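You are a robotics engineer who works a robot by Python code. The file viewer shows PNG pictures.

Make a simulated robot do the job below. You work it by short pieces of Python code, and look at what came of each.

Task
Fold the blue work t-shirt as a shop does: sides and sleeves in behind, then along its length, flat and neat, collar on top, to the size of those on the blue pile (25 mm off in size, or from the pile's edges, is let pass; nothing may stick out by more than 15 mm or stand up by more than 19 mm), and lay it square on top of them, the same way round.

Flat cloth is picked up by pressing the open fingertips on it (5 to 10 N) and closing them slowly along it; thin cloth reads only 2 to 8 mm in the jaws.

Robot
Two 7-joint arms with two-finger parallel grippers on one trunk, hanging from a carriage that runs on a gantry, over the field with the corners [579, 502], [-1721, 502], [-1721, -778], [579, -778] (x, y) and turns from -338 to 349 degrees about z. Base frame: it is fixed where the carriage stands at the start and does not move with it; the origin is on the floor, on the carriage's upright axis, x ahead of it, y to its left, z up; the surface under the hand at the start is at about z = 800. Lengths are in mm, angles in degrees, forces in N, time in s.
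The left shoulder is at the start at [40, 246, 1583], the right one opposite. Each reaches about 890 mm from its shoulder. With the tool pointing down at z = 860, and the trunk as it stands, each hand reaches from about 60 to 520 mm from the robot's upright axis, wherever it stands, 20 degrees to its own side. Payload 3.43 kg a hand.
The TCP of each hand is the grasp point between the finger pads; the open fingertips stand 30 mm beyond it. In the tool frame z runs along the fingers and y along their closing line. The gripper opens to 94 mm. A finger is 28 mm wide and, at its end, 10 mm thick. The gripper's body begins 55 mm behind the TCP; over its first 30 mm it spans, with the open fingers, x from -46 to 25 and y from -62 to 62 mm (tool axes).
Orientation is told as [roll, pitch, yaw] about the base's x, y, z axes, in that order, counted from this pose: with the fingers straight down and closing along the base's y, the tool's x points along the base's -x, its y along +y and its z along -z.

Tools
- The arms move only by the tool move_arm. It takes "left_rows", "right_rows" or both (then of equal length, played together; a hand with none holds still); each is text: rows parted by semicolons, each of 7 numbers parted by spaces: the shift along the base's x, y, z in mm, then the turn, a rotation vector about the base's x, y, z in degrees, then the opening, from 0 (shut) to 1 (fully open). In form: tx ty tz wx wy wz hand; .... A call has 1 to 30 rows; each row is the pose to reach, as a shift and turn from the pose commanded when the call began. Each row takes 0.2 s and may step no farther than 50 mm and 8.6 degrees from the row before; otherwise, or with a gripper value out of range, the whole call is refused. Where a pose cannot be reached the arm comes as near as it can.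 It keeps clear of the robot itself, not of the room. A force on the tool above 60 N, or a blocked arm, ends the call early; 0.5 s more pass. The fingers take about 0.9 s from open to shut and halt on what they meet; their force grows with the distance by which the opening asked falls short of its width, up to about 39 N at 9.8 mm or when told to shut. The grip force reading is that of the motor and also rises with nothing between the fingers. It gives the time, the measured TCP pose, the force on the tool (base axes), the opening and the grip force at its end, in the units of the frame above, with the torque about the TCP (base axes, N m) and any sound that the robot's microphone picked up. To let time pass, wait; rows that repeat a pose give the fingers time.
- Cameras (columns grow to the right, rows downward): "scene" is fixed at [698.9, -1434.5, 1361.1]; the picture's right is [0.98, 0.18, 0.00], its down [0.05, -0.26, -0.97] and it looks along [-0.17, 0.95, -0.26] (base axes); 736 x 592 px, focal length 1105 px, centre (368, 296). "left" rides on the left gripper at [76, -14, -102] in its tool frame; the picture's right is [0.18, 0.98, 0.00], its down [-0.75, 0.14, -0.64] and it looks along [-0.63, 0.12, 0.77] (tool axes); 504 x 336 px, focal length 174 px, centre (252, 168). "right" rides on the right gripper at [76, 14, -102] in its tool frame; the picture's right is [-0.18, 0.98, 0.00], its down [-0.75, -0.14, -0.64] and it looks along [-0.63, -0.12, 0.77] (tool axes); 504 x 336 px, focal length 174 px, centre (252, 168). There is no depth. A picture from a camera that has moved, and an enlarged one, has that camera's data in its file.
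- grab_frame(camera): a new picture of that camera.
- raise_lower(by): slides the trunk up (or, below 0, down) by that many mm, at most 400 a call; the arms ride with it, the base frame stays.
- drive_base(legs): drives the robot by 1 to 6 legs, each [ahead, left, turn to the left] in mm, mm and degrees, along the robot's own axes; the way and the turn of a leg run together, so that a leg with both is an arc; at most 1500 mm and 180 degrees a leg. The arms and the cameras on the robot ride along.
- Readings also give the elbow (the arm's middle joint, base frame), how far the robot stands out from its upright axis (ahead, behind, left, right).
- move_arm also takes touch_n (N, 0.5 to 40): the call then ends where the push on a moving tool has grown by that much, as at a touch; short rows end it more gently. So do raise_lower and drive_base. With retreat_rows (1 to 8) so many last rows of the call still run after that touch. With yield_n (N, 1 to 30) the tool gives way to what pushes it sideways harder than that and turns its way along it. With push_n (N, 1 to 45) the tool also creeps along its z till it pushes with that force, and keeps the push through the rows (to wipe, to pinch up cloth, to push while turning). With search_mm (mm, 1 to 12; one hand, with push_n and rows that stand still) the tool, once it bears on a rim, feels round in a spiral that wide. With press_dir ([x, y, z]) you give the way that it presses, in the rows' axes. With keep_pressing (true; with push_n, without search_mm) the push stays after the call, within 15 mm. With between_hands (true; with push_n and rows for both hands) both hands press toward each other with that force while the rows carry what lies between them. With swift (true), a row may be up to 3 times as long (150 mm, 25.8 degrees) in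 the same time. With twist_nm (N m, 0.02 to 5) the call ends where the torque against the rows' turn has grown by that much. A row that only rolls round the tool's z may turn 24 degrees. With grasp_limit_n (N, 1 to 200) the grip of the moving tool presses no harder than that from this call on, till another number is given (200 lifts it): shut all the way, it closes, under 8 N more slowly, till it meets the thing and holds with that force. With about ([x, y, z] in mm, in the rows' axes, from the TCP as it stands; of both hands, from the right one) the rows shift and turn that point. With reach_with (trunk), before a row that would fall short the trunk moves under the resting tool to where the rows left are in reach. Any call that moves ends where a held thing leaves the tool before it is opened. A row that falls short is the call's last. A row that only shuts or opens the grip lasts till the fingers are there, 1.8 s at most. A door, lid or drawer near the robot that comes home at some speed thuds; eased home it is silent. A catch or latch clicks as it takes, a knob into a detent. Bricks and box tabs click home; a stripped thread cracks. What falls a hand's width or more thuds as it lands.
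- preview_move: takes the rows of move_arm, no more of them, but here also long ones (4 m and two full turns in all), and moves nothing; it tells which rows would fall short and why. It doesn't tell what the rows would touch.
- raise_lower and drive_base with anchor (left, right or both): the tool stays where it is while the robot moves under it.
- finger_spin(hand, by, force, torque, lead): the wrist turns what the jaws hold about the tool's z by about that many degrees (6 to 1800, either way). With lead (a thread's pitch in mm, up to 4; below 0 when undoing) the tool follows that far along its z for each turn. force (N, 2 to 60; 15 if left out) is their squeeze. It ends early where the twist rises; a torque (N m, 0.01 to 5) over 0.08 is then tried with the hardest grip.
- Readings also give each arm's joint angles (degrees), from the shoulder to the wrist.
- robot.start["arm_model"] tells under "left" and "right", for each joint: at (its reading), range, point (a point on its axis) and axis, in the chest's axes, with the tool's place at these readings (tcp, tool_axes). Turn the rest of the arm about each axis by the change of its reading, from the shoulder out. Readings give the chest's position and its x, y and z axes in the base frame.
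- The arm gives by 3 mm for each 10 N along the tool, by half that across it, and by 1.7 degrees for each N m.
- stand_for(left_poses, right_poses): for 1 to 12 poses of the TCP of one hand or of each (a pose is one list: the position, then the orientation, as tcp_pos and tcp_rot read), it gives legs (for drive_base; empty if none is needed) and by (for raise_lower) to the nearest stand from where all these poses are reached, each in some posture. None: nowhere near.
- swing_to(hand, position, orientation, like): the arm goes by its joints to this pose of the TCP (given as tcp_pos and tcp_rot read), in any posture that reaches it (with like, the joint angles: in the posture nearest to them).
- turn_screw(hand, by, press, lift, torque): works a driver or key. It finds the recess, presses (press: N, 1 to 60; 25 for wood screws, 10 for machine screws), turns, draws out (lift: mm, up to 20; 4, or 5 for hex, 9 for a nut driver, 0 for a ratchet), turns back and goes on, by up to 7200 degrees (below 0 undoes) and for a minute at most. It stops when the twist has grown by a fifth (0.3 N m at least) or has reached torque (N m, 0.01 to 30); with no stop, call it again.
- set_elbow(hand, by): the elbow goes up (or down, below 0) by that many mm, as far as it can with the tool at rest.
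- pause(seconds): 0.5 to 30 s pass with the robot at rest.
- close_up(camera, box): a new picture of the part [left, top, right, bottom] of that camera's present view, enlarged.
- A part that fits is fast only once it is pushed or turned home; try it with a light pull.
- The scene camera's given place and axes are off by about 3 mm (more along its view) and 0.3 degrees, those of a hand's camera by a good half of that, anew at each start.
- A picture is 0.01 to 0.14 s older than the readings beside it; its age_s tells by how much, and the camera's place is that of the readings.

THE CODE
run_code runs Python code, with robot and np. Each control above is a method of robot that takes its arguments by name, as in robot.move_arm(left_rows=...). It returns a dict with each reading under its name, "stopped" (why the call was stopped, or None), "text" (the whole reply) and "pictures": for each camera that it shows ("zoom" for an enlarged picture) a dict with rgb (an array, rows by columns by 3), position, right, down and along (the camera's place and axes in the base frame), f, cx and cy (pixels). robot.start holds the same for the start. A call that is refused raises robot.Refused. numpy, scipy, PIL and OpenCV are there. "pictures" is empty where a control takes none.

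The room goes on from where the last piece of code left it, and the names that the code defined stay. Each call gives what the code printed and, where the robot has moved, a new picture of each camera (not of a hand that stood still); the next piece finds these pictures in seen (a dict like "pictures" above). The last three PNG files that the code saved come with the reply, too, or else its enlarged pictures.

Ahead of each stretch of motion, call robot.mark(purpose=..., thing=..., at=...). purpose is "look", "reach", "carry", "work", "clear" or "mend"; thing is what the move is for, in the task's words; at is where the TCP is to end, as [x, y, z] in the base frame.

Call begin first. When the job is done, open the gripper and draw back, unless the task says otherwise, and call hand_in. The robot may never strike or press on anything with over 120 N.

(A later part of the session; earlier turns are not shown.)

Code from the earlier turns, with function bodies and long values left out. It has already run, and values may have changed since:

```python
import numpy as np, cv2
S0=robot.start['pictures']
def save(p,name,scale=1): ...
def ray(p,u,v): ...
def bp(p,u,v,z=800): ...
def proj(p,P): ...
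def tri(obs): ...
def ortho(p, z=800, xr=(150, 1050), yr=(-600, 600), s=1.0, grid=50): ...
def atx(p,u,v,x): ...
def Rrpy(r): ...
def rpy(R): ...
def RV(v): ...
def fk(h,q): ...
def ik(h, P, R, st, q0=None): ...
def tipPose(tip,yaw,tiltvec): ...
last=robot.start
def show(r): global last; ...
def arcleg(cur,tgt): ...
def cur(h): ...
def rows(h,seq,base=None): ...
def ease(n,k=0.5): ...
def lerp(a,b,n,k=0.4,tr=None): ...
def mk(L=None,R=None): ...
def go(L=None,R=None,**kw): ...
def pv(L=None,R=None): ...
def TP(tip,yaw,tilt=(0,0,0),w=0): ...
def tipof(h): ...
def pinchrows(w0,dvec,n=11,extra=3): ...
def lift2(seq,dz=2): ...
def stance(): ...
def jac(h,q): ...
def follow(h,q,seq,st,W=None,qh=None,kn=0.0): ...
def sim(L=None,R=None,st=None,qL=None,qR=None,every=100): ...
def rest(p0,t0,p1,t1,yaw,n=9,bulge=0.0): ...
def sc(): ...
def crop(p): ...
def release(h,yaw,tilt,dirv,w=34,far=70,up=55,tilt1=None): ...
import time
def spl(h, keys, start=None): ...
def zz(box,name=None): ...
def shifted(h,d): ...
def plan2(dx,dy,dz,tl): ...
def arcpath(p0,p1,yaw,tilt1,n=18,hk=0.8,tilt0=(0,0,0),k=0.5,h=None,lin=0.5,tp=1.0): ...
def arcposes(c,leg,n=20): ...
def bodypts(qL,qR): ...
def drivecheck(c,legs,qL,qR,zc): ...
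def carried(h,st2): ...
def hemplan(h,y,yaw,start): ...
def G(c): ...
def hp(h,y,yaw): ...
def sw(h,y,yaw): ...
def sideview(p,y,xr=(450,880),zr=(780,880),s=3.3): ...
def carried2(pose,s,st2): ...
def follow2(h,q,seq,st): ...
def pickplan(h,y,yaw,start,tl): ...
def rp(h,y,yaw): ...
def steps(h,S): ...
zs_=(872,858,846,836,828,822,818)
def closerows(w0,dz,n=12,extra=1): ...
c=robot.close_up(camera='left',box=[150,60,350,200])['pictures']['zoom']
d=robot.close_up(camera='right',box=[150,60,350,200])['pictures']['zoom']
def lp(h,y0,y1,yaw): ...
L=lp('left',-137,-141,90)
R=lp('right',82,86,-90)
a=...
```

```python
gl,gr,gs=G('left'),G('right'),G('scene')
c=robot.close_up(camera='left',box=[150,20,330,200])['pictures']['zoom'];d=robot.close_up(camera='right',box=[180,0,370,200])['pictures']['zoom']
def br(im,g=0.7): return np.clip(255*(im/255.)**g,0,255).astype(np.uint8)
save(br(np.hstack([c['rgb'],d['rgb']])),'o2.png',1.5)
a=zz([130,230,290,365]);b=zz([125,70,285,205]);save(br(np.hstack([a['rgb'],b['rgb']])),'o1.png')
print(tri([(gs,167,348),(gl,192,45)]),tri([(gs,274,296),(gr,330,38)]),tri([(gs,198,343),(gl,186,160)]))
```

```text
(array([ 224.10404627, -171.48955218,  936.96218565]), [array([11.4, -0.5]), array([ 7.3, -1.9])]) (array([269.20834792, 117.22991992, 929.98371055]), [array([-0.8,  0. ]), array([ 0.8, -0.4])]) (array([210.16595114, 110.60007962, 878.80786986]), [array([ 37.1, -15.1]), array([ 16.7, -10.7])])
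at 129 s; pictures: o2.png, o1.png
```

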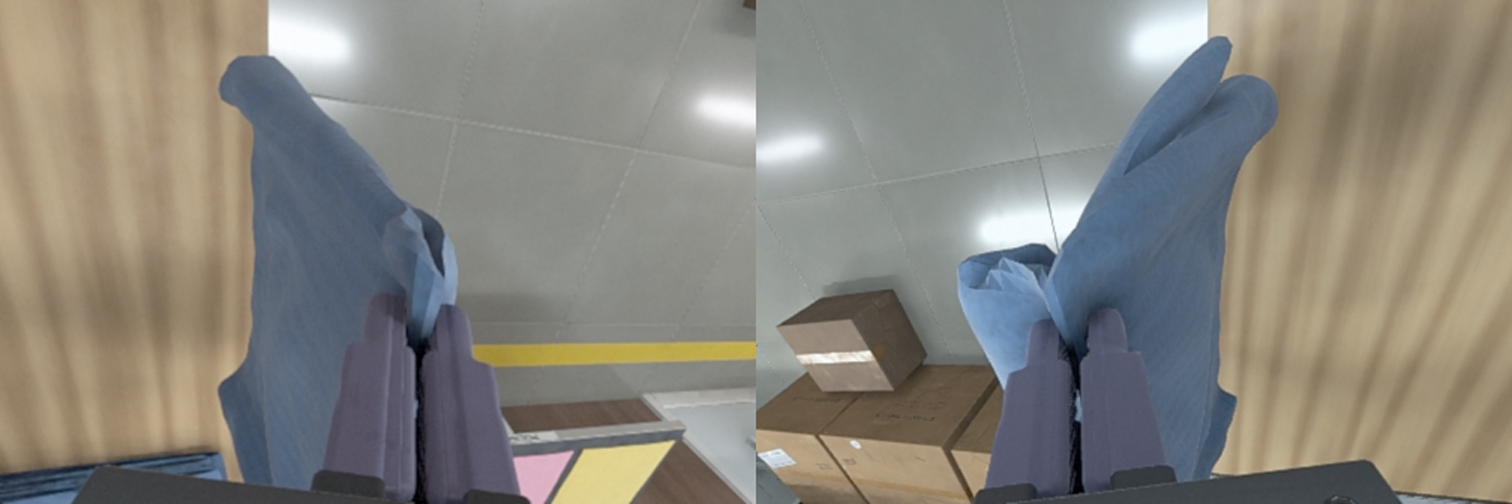

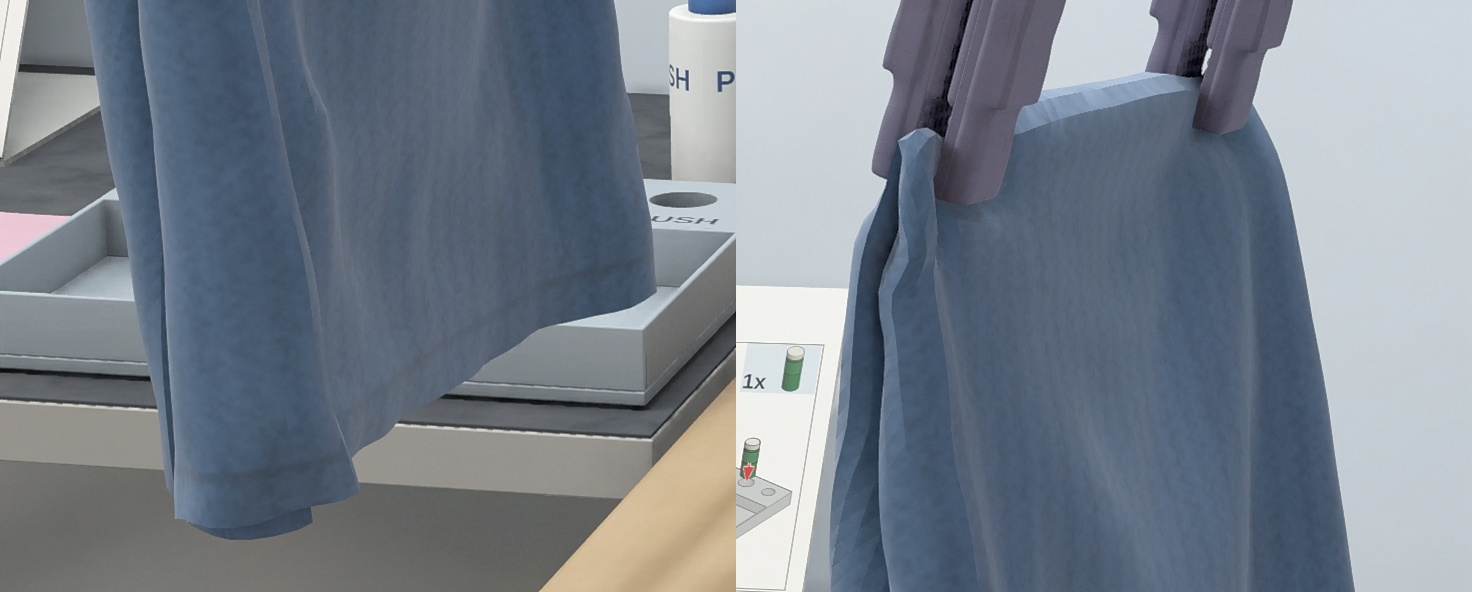

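```python
def aty(p,u,v,y):
    o,d=ray(p,u,v); return (o+d*(y-o[1])/d[1]).round()
for y in (-175,-160,-140): print(y,'apex',aty(b,920-736,130,y),'finger',aty(b,965-736,203,y),'hem corner',aty(a,178,518,y),aty(a,357,492,y),'shoulder',aty(a,172,500,y))
for y in (-130,-110,-90): print(y,'low piece',aty(a,240,539,y),aty(a,311,523,y))
print(aty(a,655,292,117),aty(b,1165-736,73,70))
z=zz([110,70,330,380]);save(np.hstack([br(z['rgb']),]),'o1.png',1.7)
e=robot.close_up(camera='right',box=[195,80,275,150])['pictures']['zoom'];save(br(e['rgb']),'o2.png',1.5)
```

```text
-175 apex [ 221. -175. 1246.] finger [ 233. -175. 1227.] hem corner [ 210. -175.  936.] [ 264. -175.  947.] shoulder [ 208. -175.  942.]
-160 apex [ 215. -160. 1245.] finger [ 227. -160. 1225.] hem corner [ 204. -160.  931.] [ 259. -160.  942.] shoulder [ 202. -160.  937.]
-140 apex [ 207. -140. 1243.] finger [ 220. -140. 1223.] hem corner [ 196. -140.  925.] [ 252. -140.  936.] shoulder [ 195. -140.  930.]
-130 low piece [ 212. -130.  916.] [ 234. -130.  922.]
-110 low piece [ 204. -110.  909.] [ 227. -110.  915.]
-90 low piece [197. -90. 902.] [220. -90. 909.]
[273. 117. 929.] [ 211.   70. 1243.]
at 129 s; pictures: o1.png, o2.png
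```

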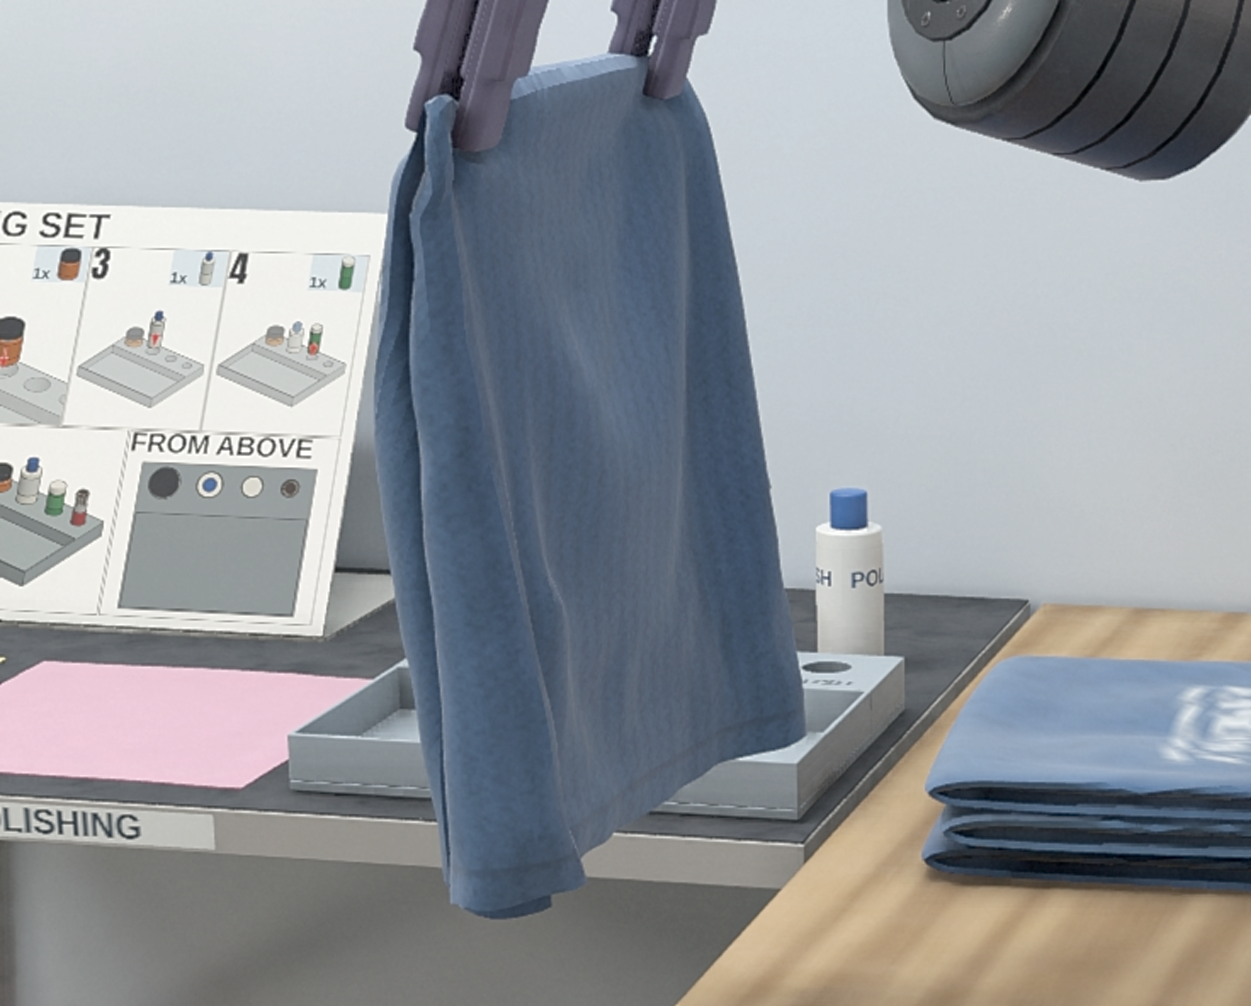

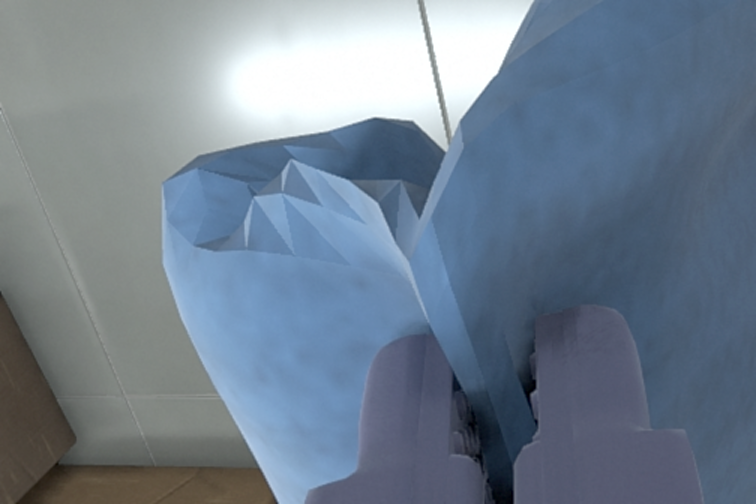

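```python
for y in (560,620,700): print('bottle top',aty(S0['scene'],289,221,y))
print('tray corners',bp(S0['scene'],117,313,800).round(),bp(S0['scene'],273,321,800).round(),bp(S0['scene'],305,290,800).round())
b0=last['robot x, y, heading'];leg=arcleg(b0,[120,452,3.5]);print(leg)
drivecheck(b0,[leg],last['left_joint angles'],last['right_joint angles'],1620)
for p in arcposes(b0,leg,12):
    Rz=RV([0,0,p[2]]);print(p.round(),[(Rz@np.array([a_,l,0])+[p[0],p[1],0])[:2].round() for a_,l in ((300,160),(390,160),(390,-160))])
```

```text
bottle top [181. 560. 956.]
bottle top [165. 620. 943.]
bottle top [145. 700. 927.]
tray corners [-113.  416.  800.] [185. 417. 800.] [190. 641. 800.]
[744.0884351559076, 678.8092176358903, -173.9]
base x 26.0 570.0 y -110.0 452.0
   left_elbow max x [ 498. -390. 1299.] max y 813.0 end [ 154.  813. 1299.]
   left_wrist max x [ 403.  589. 1435.] max y 592.0 end [ 403.  589. 1435.]
   left_tip max x [ 470.  598. 1226.] max y 614.0 end [ 470.  598. 1226.]
   left_cam max x [ 420.  687. 1352.] max y 691.0 end [ 420.  687. 1352.]
   right_elbow max x [ 535.  221. 1310.] max y 342.0 end [ 243.   87. 1310.]
   right_wrist max x [ 423.  365. 1434.] max y 379.0 end [ 423.  365. 1434.]
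   right_tip max x [ 492.  371. 1225.] max y 422.0 end [ 492.  371. 1225.]
   right_cam max x [ 460.  273. 1351.] max y 336.0 end [ 460.  273. 1351.]
[570. -34. 177.] [array([ 264., -180.]), array([ 174., -176.]), array([188., 143.])]
[500. -79. 163.] [array([ 166., -144.]), array([  80., -117.]), array([174., 188.])]
[ 420. -105.  148.] [array([ 81., -84.]), array([  4., -37.]), array([172., 236.])]
[ 337. -110.  134.] [array([13., -5.]), array([-49.,  60.]), array([181., 282.])]
[255. -94. 119.] [array([-32.,  88.]), array([-76., 167.]), array([202., 324.])]
[179. -58. 105.] [array([-53., 190.]), array([-76., 277.]), array([233., 360.])]
[115.  -5.  90.] [array([-48., 294.]), array([-48., 384.]), array([272., 387.])]
[66. 63. 76.] [array([-16., 393.]), array([  6., 481.]), array([316., 403.])]
[ 36. 142.  61.] [array([ 39., 482.]), array([ 82., 561.]), array([363., 408.])]
[ 26. 225.  47.] [array([114., 553.]), array([176., 619.]), array([409., 401.])]
[ 38. 308.  32.] [array([205., 604.]), array([281., 652.]), array([453., 382.])]
[ 70. 385.  18.] [array([306., 630.]), array([391., 658.]), array([490., 353.])]
[120. 452.   4.] [array([410., 630.]), array([500., 636.]), array([519., 316.])]
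at 129 s; pictures: none, as the robot has not moved
```

```python
b0=last['robot x, y, heading'];leg=arcleg(b0,[185,430,3.0]);print(leg)
pts=np.array([(RV([0,0,p[2]])@np.array([a_,l,0])+[p[0],p[1],0])[:2] for p in arcposes(b0,leg,40) for a_,l in ((300,160),(390,160))])
print('nearest to bottle',np.linalg.norm(pts-[150,685],axis=1).min())
robot.mark(purpose='carry',thing='blue work t-shirt',at=[535,570,1253])
r=show(robot.drive_base(legs=[leg]))
time.sleep(2)
a=zz([300,70,620,370]);save(br(a['rgb']),'o1.png',1.6)
```

```text
[709.2167502229721, 584.9321151030816, -174.4]
nearest to bottle 95.66253670031685
t 136.9 stopped None base [180.2, 428.7, 2.4] chest [181.7, 427.9, 1619.3]
  left [524.5, 565.9, 1252.8] [18.0, 0.0, -85.0] F [1.3, 0.5, 2.1] w 6.6 g 21.2 q [-2.0, 22.5, -38.9, 133.2, 13.1, -104.6, -56.3] el [220.0, 788.0, 1298.0]
  right [542.7, 339.6, 1252.6] [-18.3, 0.3, 94.8] F [-0.6, -0.2, -1.5] w 6.8 g 18.0 q [7.5, 25.9, -50.9, 130.5, 29.9, -105.0, -66.3] el [298.0, 60.0, 1309.0]
at 138 s; pictures: scene, right, left, o1.png
```

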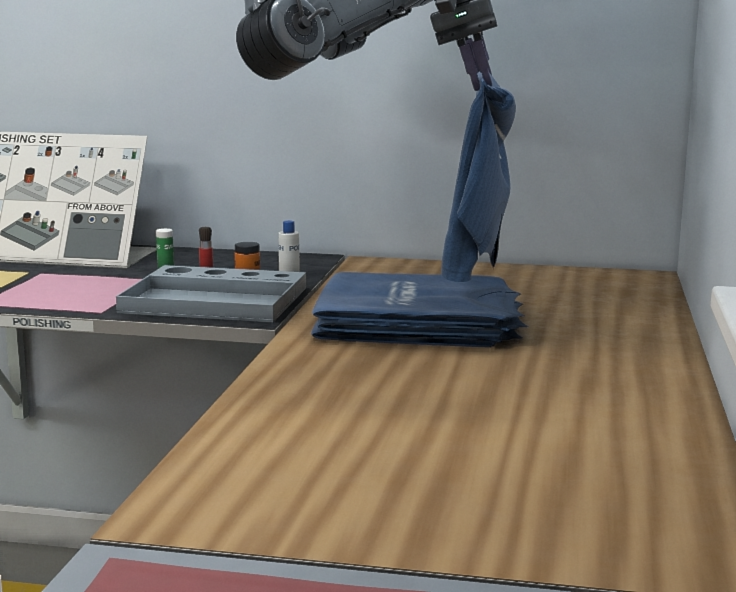

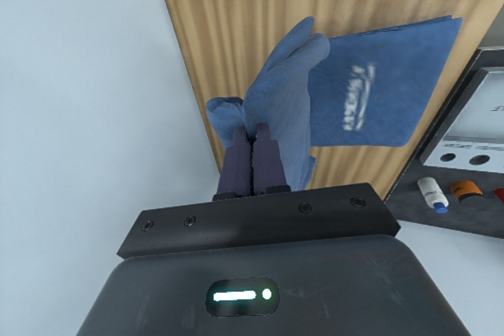

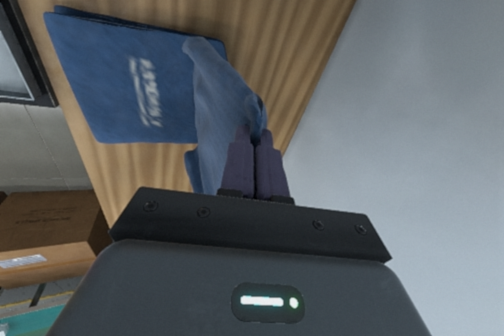

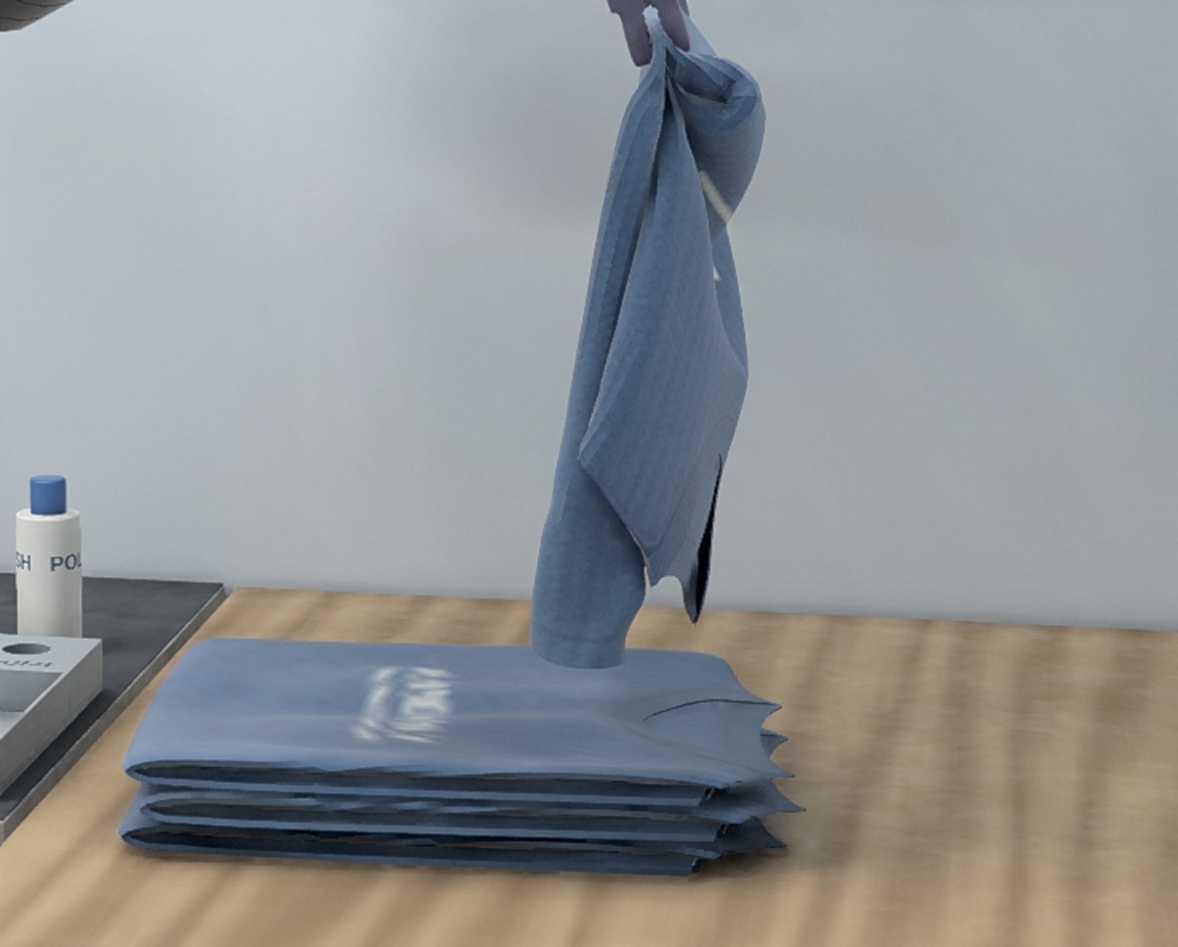

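```python
a=zz([440,55,540,150]);b=zz([430,170,530,290]);save(br(np.hstack([a['rgb'],b['rgb']])),'o1.png')
e=robot.close_up(camera='right',box=[195,80,285,160])['pictures']['zoom'];f=robot.close_up(camera='left',box=[205,75,295,155])['pictures']['zoom'];save(br(np.hstack([e['rgb'],f['rgb']])),'o2.png',1.5)
gl,gr=G('left'),G('right');pileTopL,pileTopR=gl,gr
save(np.hstack([ortho(gl,850,xr=(200,700),yr=(270,690),s=1.7),ortho(gr,850,xr=(200,700),yr=(270,690),s=1.7)]),'o3.png')
```

```text
at 138 s; pictures: o1.png, o2.png, o3.png
```

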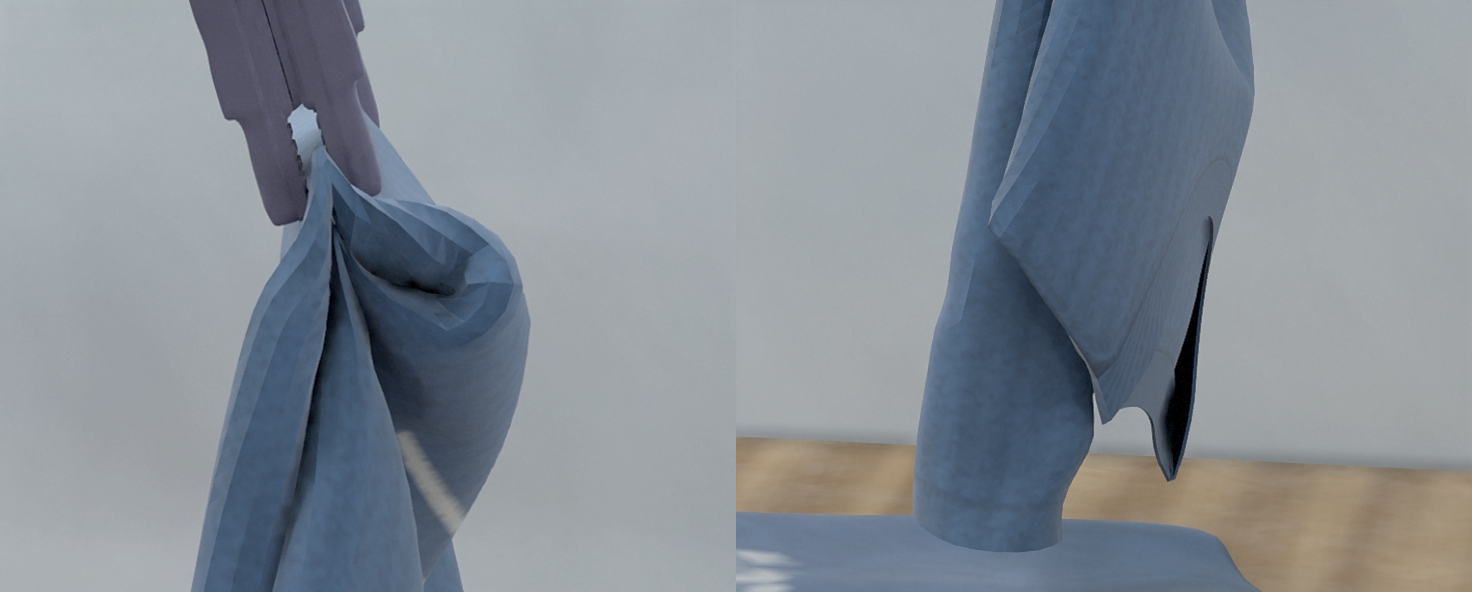

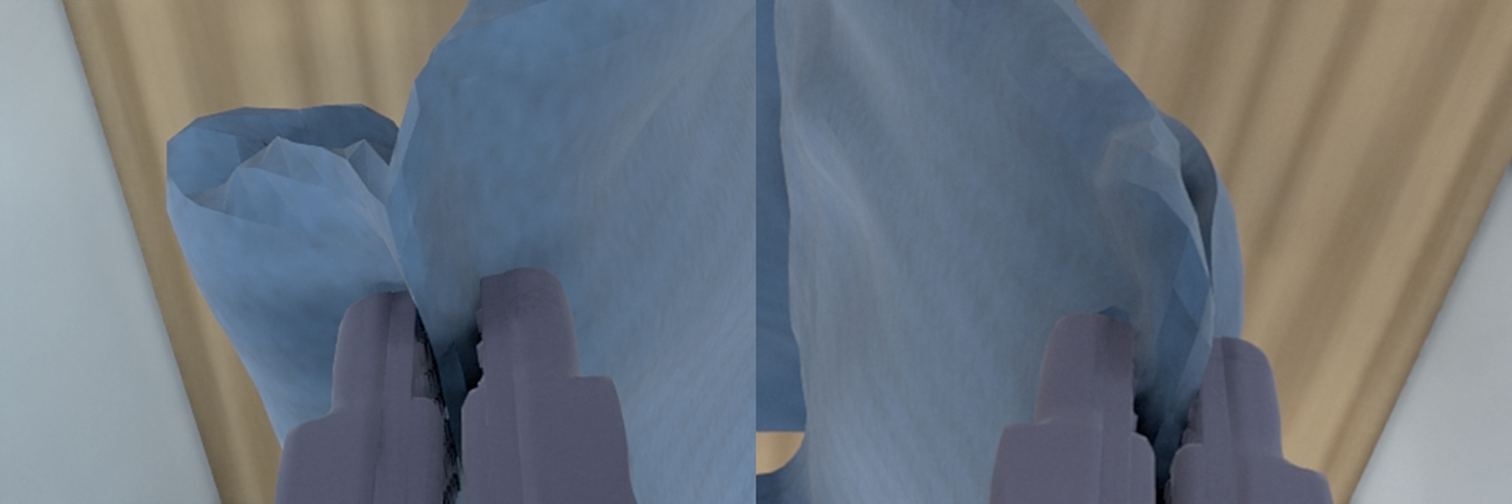

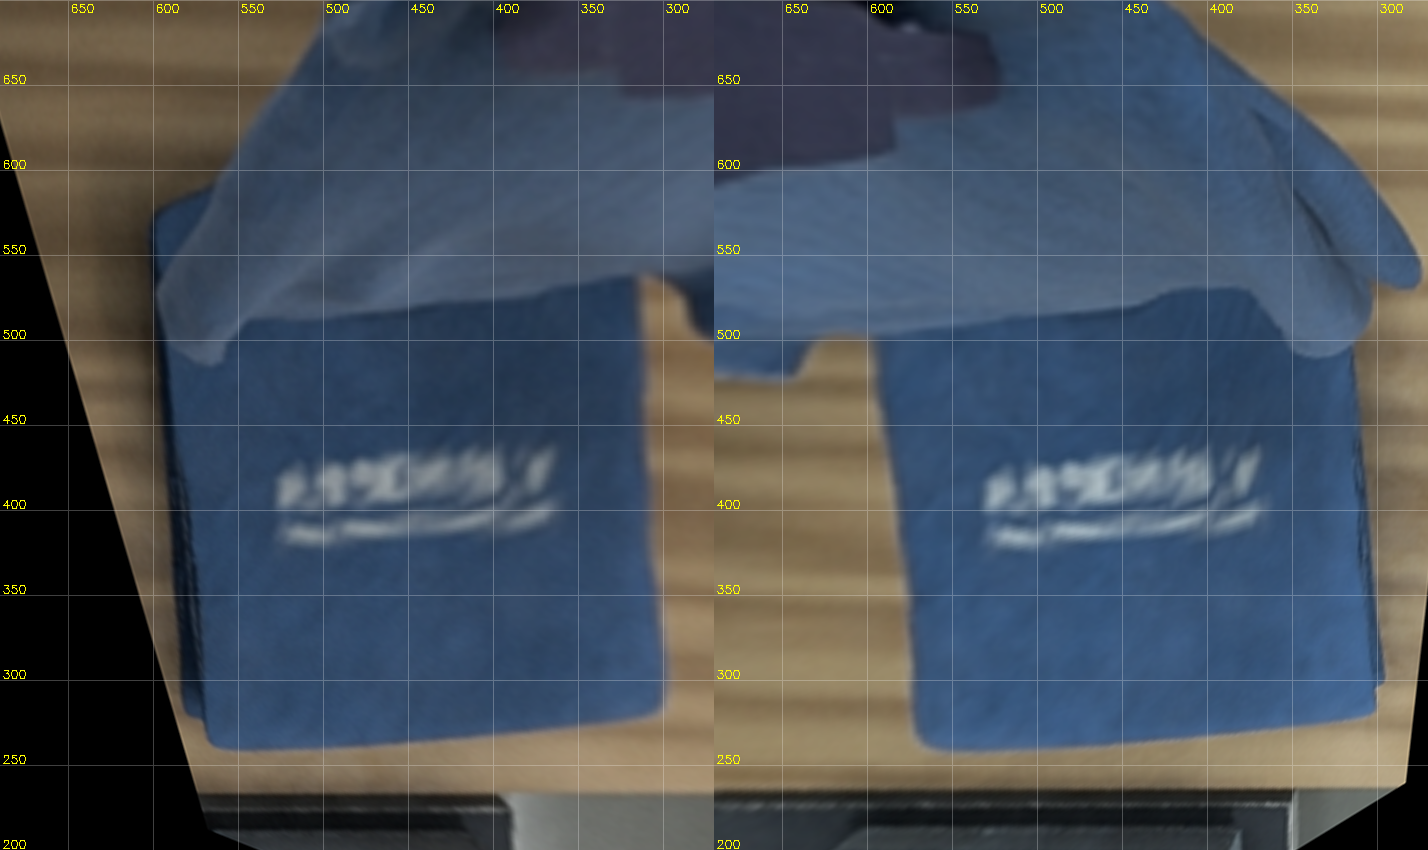

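```python
PA=4.0;ux=np.array([np.cos(np.radians(PA)),np.sin(np.radians(PA)),0]);uy=np.array([-ux[1],ux[0],0])
def PP(x,s,z): # x along the pile's axis (as base x of its centre line), s to the left of it
    return np.array([400,448,z])+ux*(x-400)/ux[0]+uy*s
def pk(i,x,s,z,h,tl,w): return (i,PP(x,s,z),(-90 if h=='left' else 90)+PA,uy*tl,w)
def shut(S): return [(P,R_,0) for P,R_,w in S]
def lay1(h,s): return shut(spl(h,[pk(3,580,s,1222,h,-18,0),pk(8,680,s,1208,h,-18,0),pk(11,668,s,1180,h,-18,0),pk(16,590,s,1108,h,-18,0),pk(24,470,s,1000,h,-18,0)]))
L=lay1('left',115.5);R=lay1('right',-111.5)
print(steps('left',L),steps('right',R));sim(L,R)
o=follow2('left',last['left_joint angles'],L,stance());print('left elbow max y',max(x[1][3][1] for x in o))
if 'every row' in pv(L,R):
    robot.mark(purpose='mend',thing='blue work t-shirt, caught collar half',at=list(L[-1][0]))
    r=go(L,R)
    a=zz([300,150,600,370]);save(br(a['rgb']),'o1.png',1.6)
```

```text
(np.float64(26.2), np.float64(0.3)) (np.float64(26.3), np.float64(0.3))
left end q [-17.  24. -46. 107.  26. -65. -63.] margin [ 49.  30. 101.  12.  58.  11.  96.] max x elbow/J5/J6 [292. 536. 604.] elbow end [ 135.  788. 1307.] min elbow z 1284.0
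right end q [-18.  16. -44. 104.  33. -64. -78.] margin [48. 31. 97. 15. 50. 10. 87.] max x elbow/J5/J6 [345. 552. 620.] elbow end [ 155.  110. 1296.] min elbow z 1284.0
left elbow max y 787.6919019853297
every row is in reach
t 143.1 stopped None base [180.3, 428.7, 2.4] chest [181.9, 428.0, 1619.6]
  left [452.5, 567.4, 1028.4] [17.9, -0.2, -86.0] F [1.7, 1.2, 1.2] w 6.6 g 21.3 q [-17.1, 23.5, -45.3, 107.1, 25.4, -65.0, -62.6] el [134.0, 787.0, 1308.0]
  right [468.0, 341.0, 1028.3] [-18.1, -0.2, 94.2] F [-0.1, -0.4, 0.8] w 6.8 g 18.1 q [-18.1, 15.7, -43.8, 104.5, 32.8, -63.6, -77.7] el [154.0, 109.0, 1297.0]
at 143 s; pictures: scene, right, left, o1.png
```

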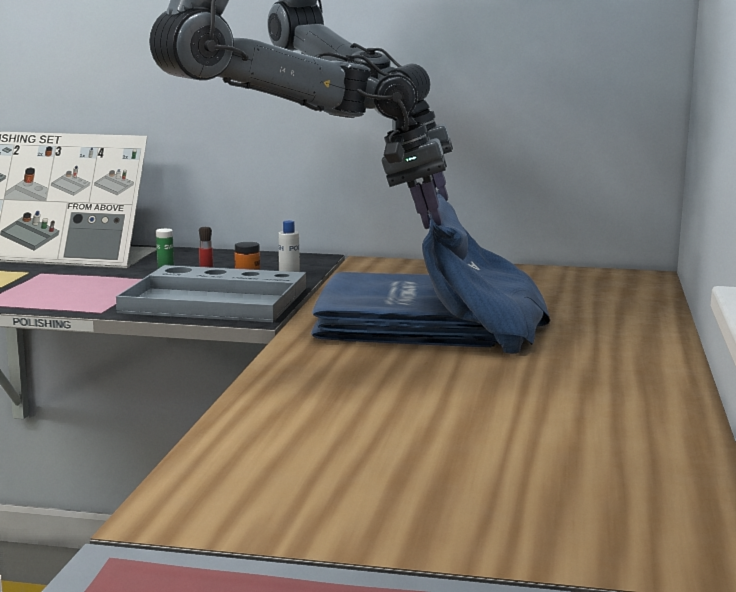

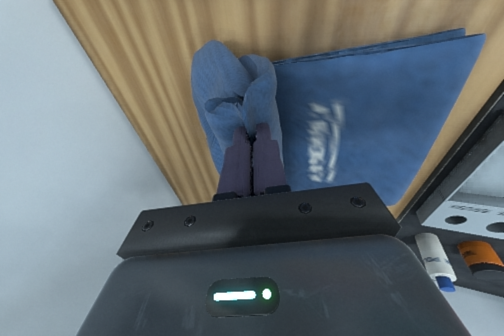

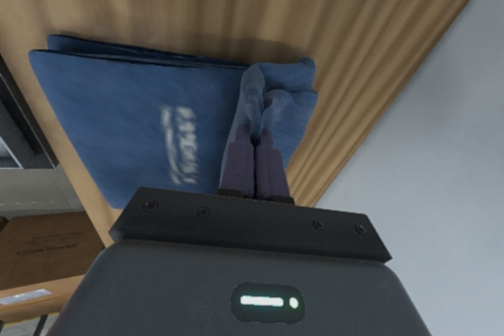

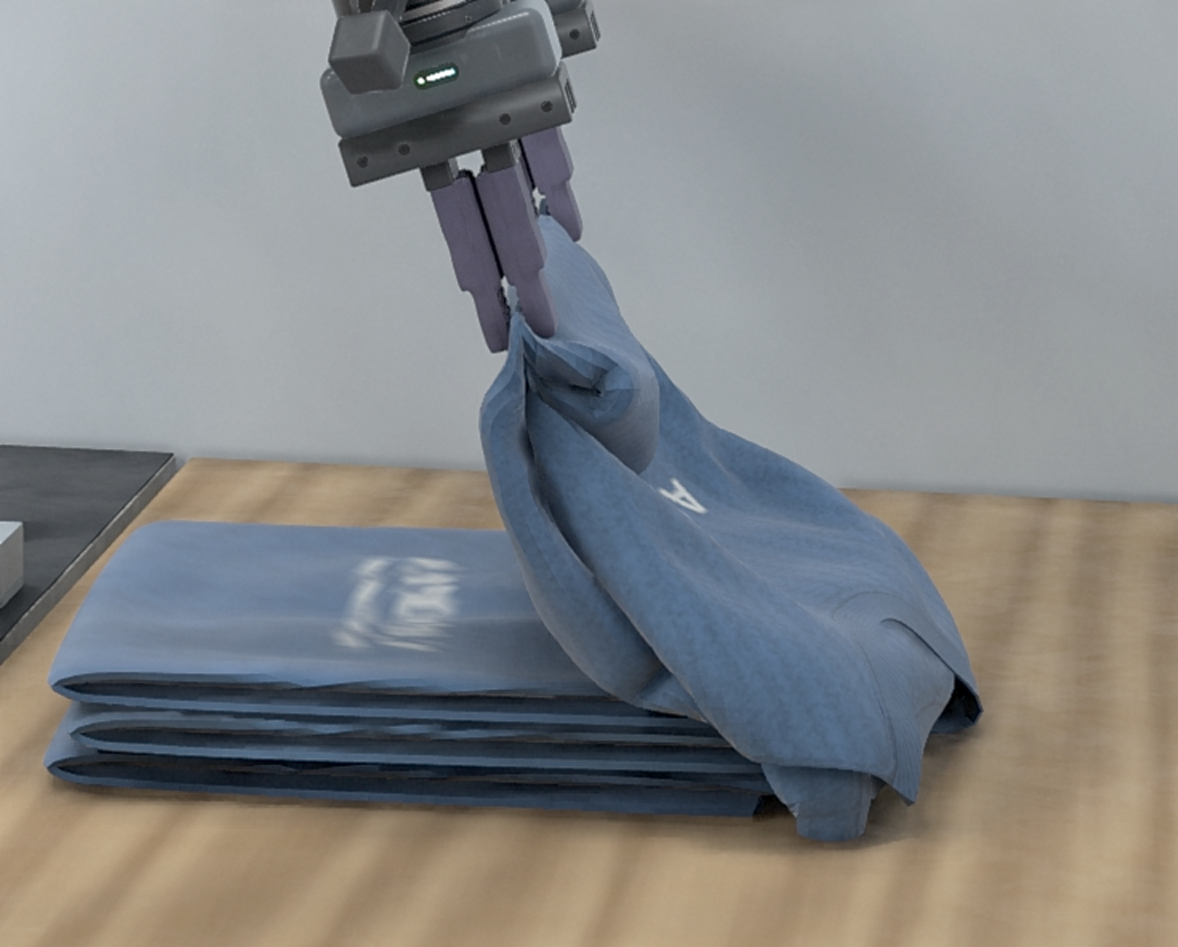

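```python
def lay2(h,s): return shut(spl(h,[pk(2,452,s,988,h,-18,0),pk(8,375,s,940,h,-20,0),pk(14,305,s,898,h,-22,0),pk(18,284,s,876,h,-20,0)]))
L=lay2('left',115.5);R=lay2('right',-111.5)
print(steps('left',L),steps('right',R));sim(L,R)
if 'every row' in pv(L,R):
    robot.mark(purpose='mend',thing='blue work t-shirt, caught collar half',at=list(L[-1][0]))
    r=go(L,R)
    a=zz([290,215,560,370]);save(br(a['rgb']),'o1.png',1.8)
    gl,gr=G('left'),G('right')
    save(np.hstack([ortho(gl,868,xr=(200,700),yr=(270,690),s=1.7),ortho(gr,868,xr=(200,700),yr=(220,640),s=1.7)]),'o3.png')
```

```text
(np.float64(16.3), np.float64(0.5)) (np.float64(16.4), np.float64(0.5))
left end q [-27.  22. -60.  84.  38. -35. -56.] margin [ 39.  45.  87.  37.  43.  51. 110.] max x elbow/J5/J6 [132. 314. 386.] elbow end [  75.  770. 1323.] min elbow z 1309.0
right end q [-31.  16. -52.  83.  36. -32. -66.] margin [35. 39. 95. 40. 46. 53. 95.] max x elbow/J5/J6 [149. 327. 401.] elbow end [  82.  108. 1324.] min elbow z 1298.0
every row is in reach
t 147.3 stopped None base [180.3, 428.7, 2.4] chest [182.1, 428.0, 1619.7]
  left [267.1, 554.2, 904.7] [20.3, 0.4, -86.0] F [1.5, 0.4, 5.8] w 6.8 g 21.0 q [-26.2, 21.7, -60.9, 83.8, 39.4, -35.5, -55.4] el [78.0, 770.0, 1322.0]
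  right [283.1, 328.0, 905.3] [-20.2, 0.3, 93.8] F [1.0, 0.4, 1.9] w 6.8 g 19.1 q [-30.2, 16.4, -52.8, 83.5, 36.5, -32.5, -65.4] el [85.0, 105.0, 1323.0]
at 148 s; pictures: scene, right, left, o1.png, o3.png
```

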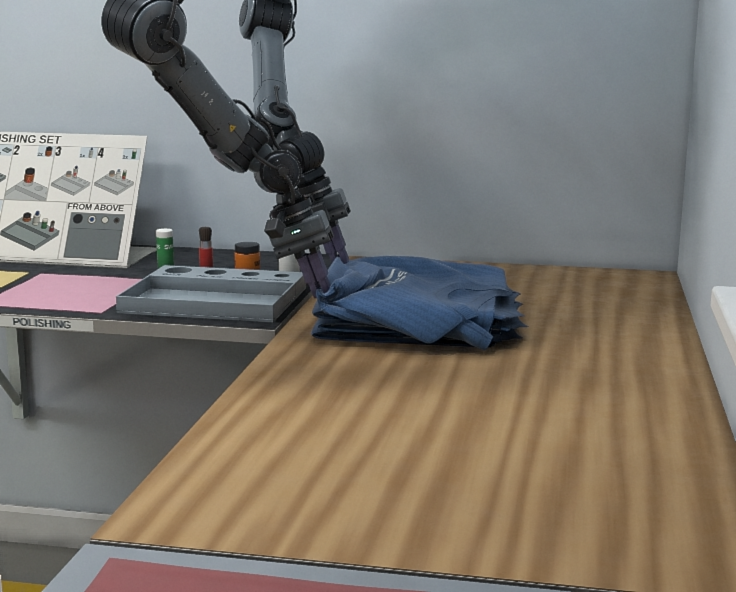

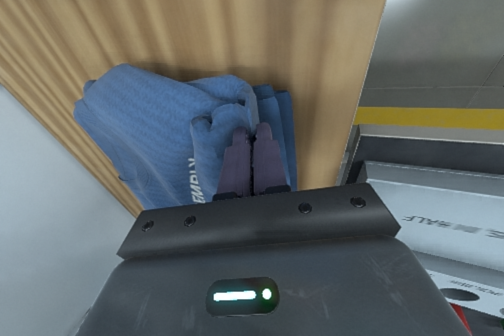

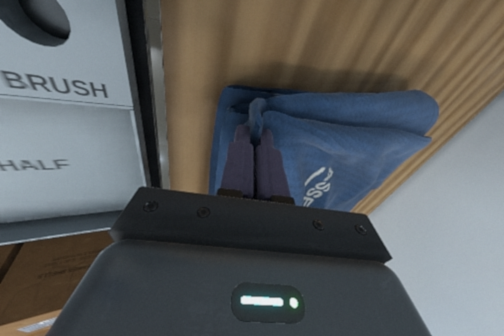

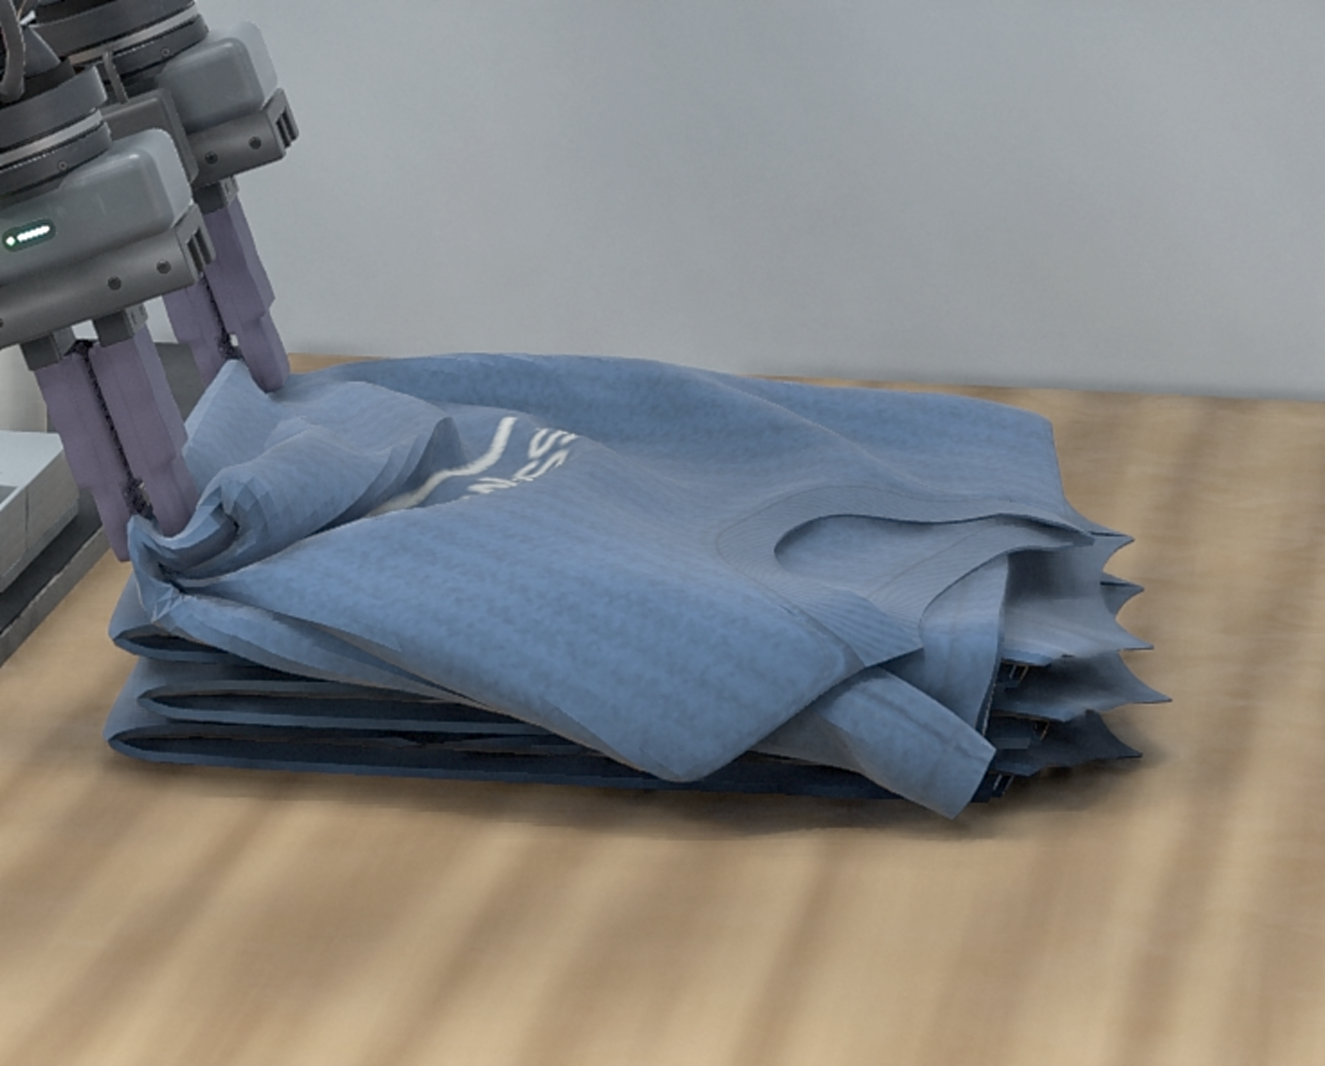

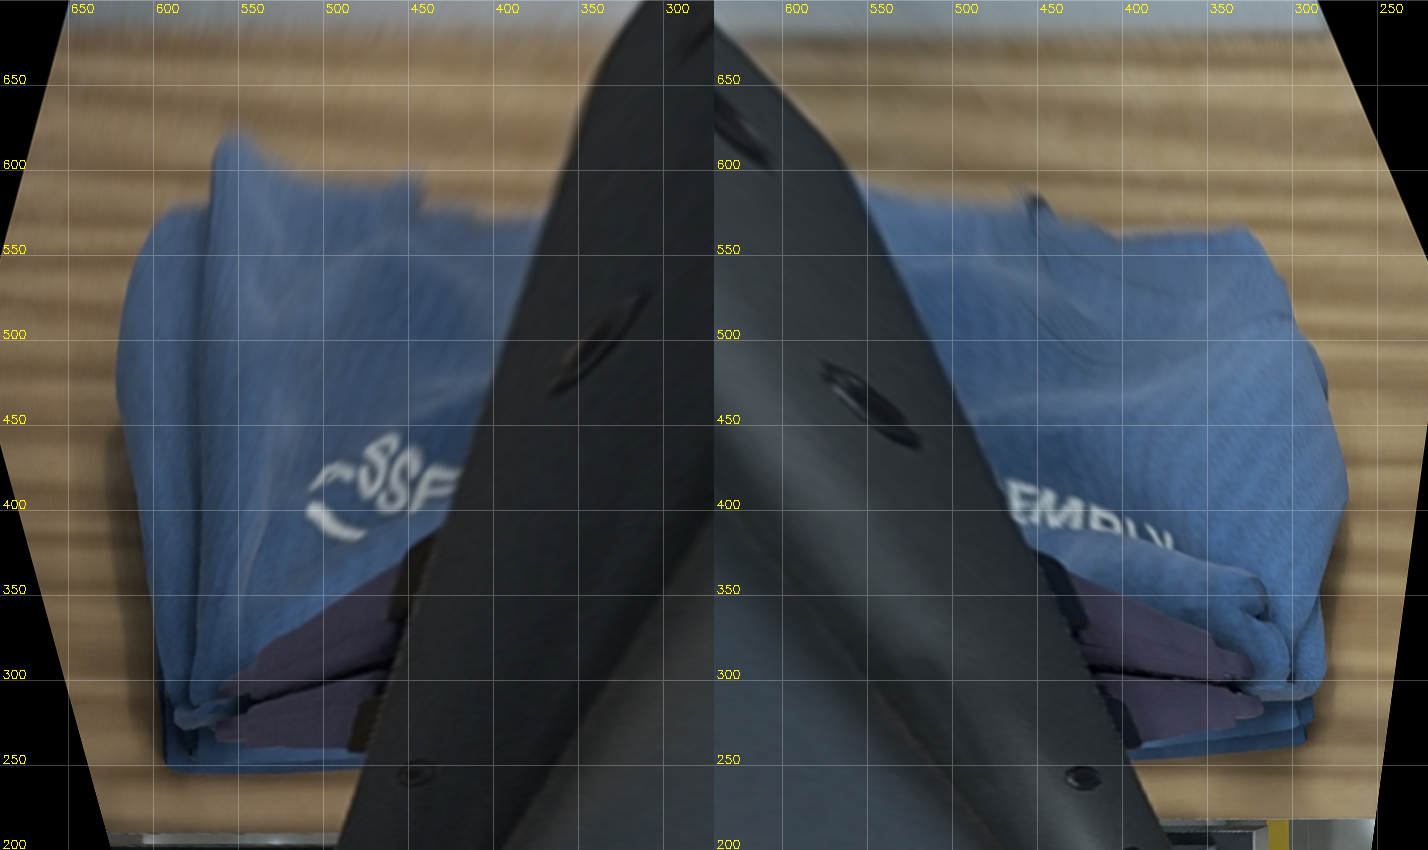

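```python
c=robot.close_up(camera='left',box=[300,70,460,200])['pictures']['zoom'];d=robot.close_up(camera='right',box=[55,50,215,200])['pictures']['zoom']
save(br(np.hstack([c['rgb'],d['rgb']])),'o2.png',1.5)
b=zz([410,245,535,360]);save(br(b['rgb']),'o1.png',1.5)
```

```text
at 148 s; pictures: o2.png, o1.png
```

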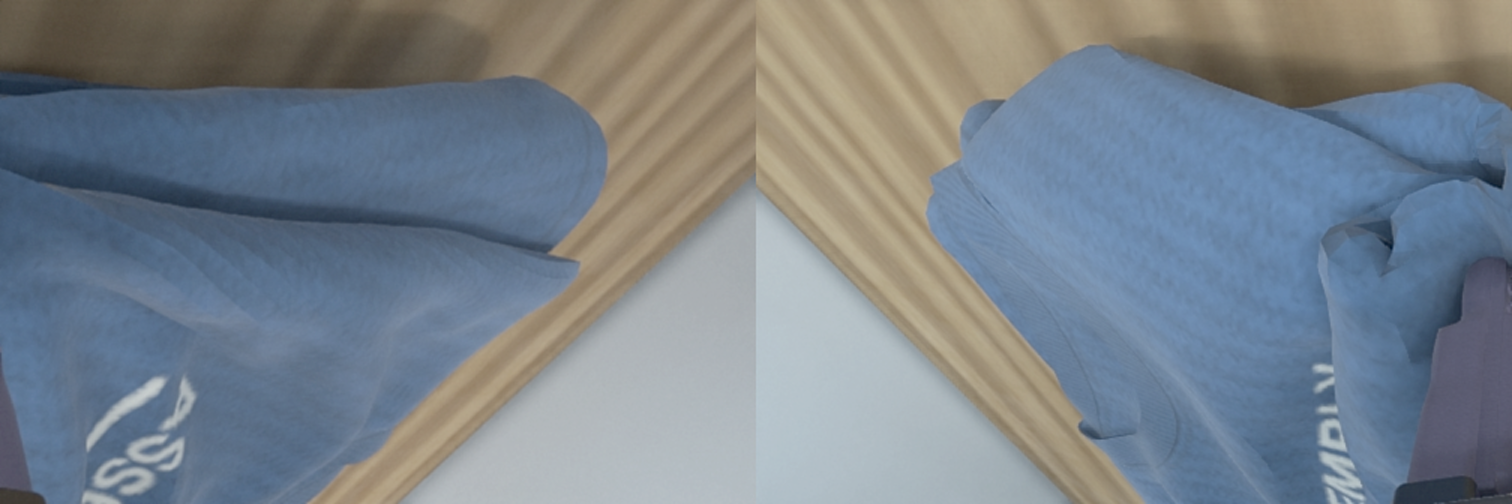

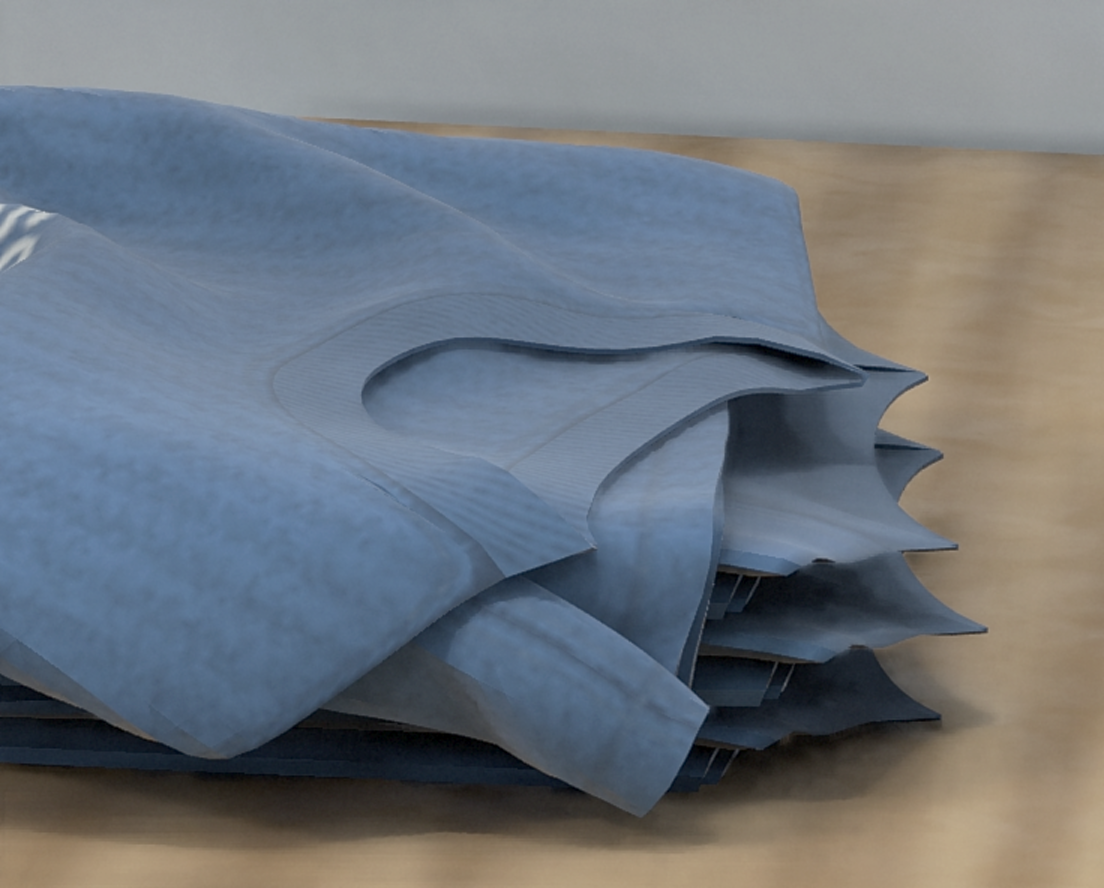

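```python
k=1.5
for n,o in (('far tip',[(b,865/k,378/k),(d,(1083-756)/k,422/k)]),('far tip L',[(b,865/k,378/k),(c,348/k,464/k)]),('far shoulder',[(b,797/k,190/k),(c,580/k,263/k)]),('near tip',[(b,595/k,548/k),(d,(933-756)/k,180/k)]),('near shoulder',[(b,225/k,757/k),(d,(1100-756)/k,46/k)]),('near hem',[(b,640/k,815/k),(d,(985-756)/k,101/k)])):
    X,e=tri(o);print(n,X.round(),e)
print([bp(c,520/k,77/k,z).round() for z in (825,840,855)],[bp(c,606/k,150/k,z).round() for z in (840,855,870)])
```

```text
far tip [610. 462. 857.] [array([-1.7,  6.7]), array([-2.,  2.])]
far tip L [610. 429. 863.] [array([-7.7, 14.4]), array([7.4, 2.7])]
far shoulder [588. 568. 876.] [array([-0.6,  1.7]), array([1.3, 0.3])]
near tip [562. 311. 858.] [array([-1.6,  4. ]), array([-2. ,  1.4])]
near shoulder [486. 276. 816.] [array([-7.1,  9.8]), array([-5.7,  3.9])]
near hem [576. 292. 809.] [array([ 3.9, -7.1]), array([ 3.3, -2.3])]
[array([555., 620., 825.]), array([525., 621., 840.]), array([495., 622., 855.])] [array([624., 605., 840.]), array([585., 607., 855.]), array([545., 609., 870.])]
at 148 s; pictures: none, as the robot has not moved
```

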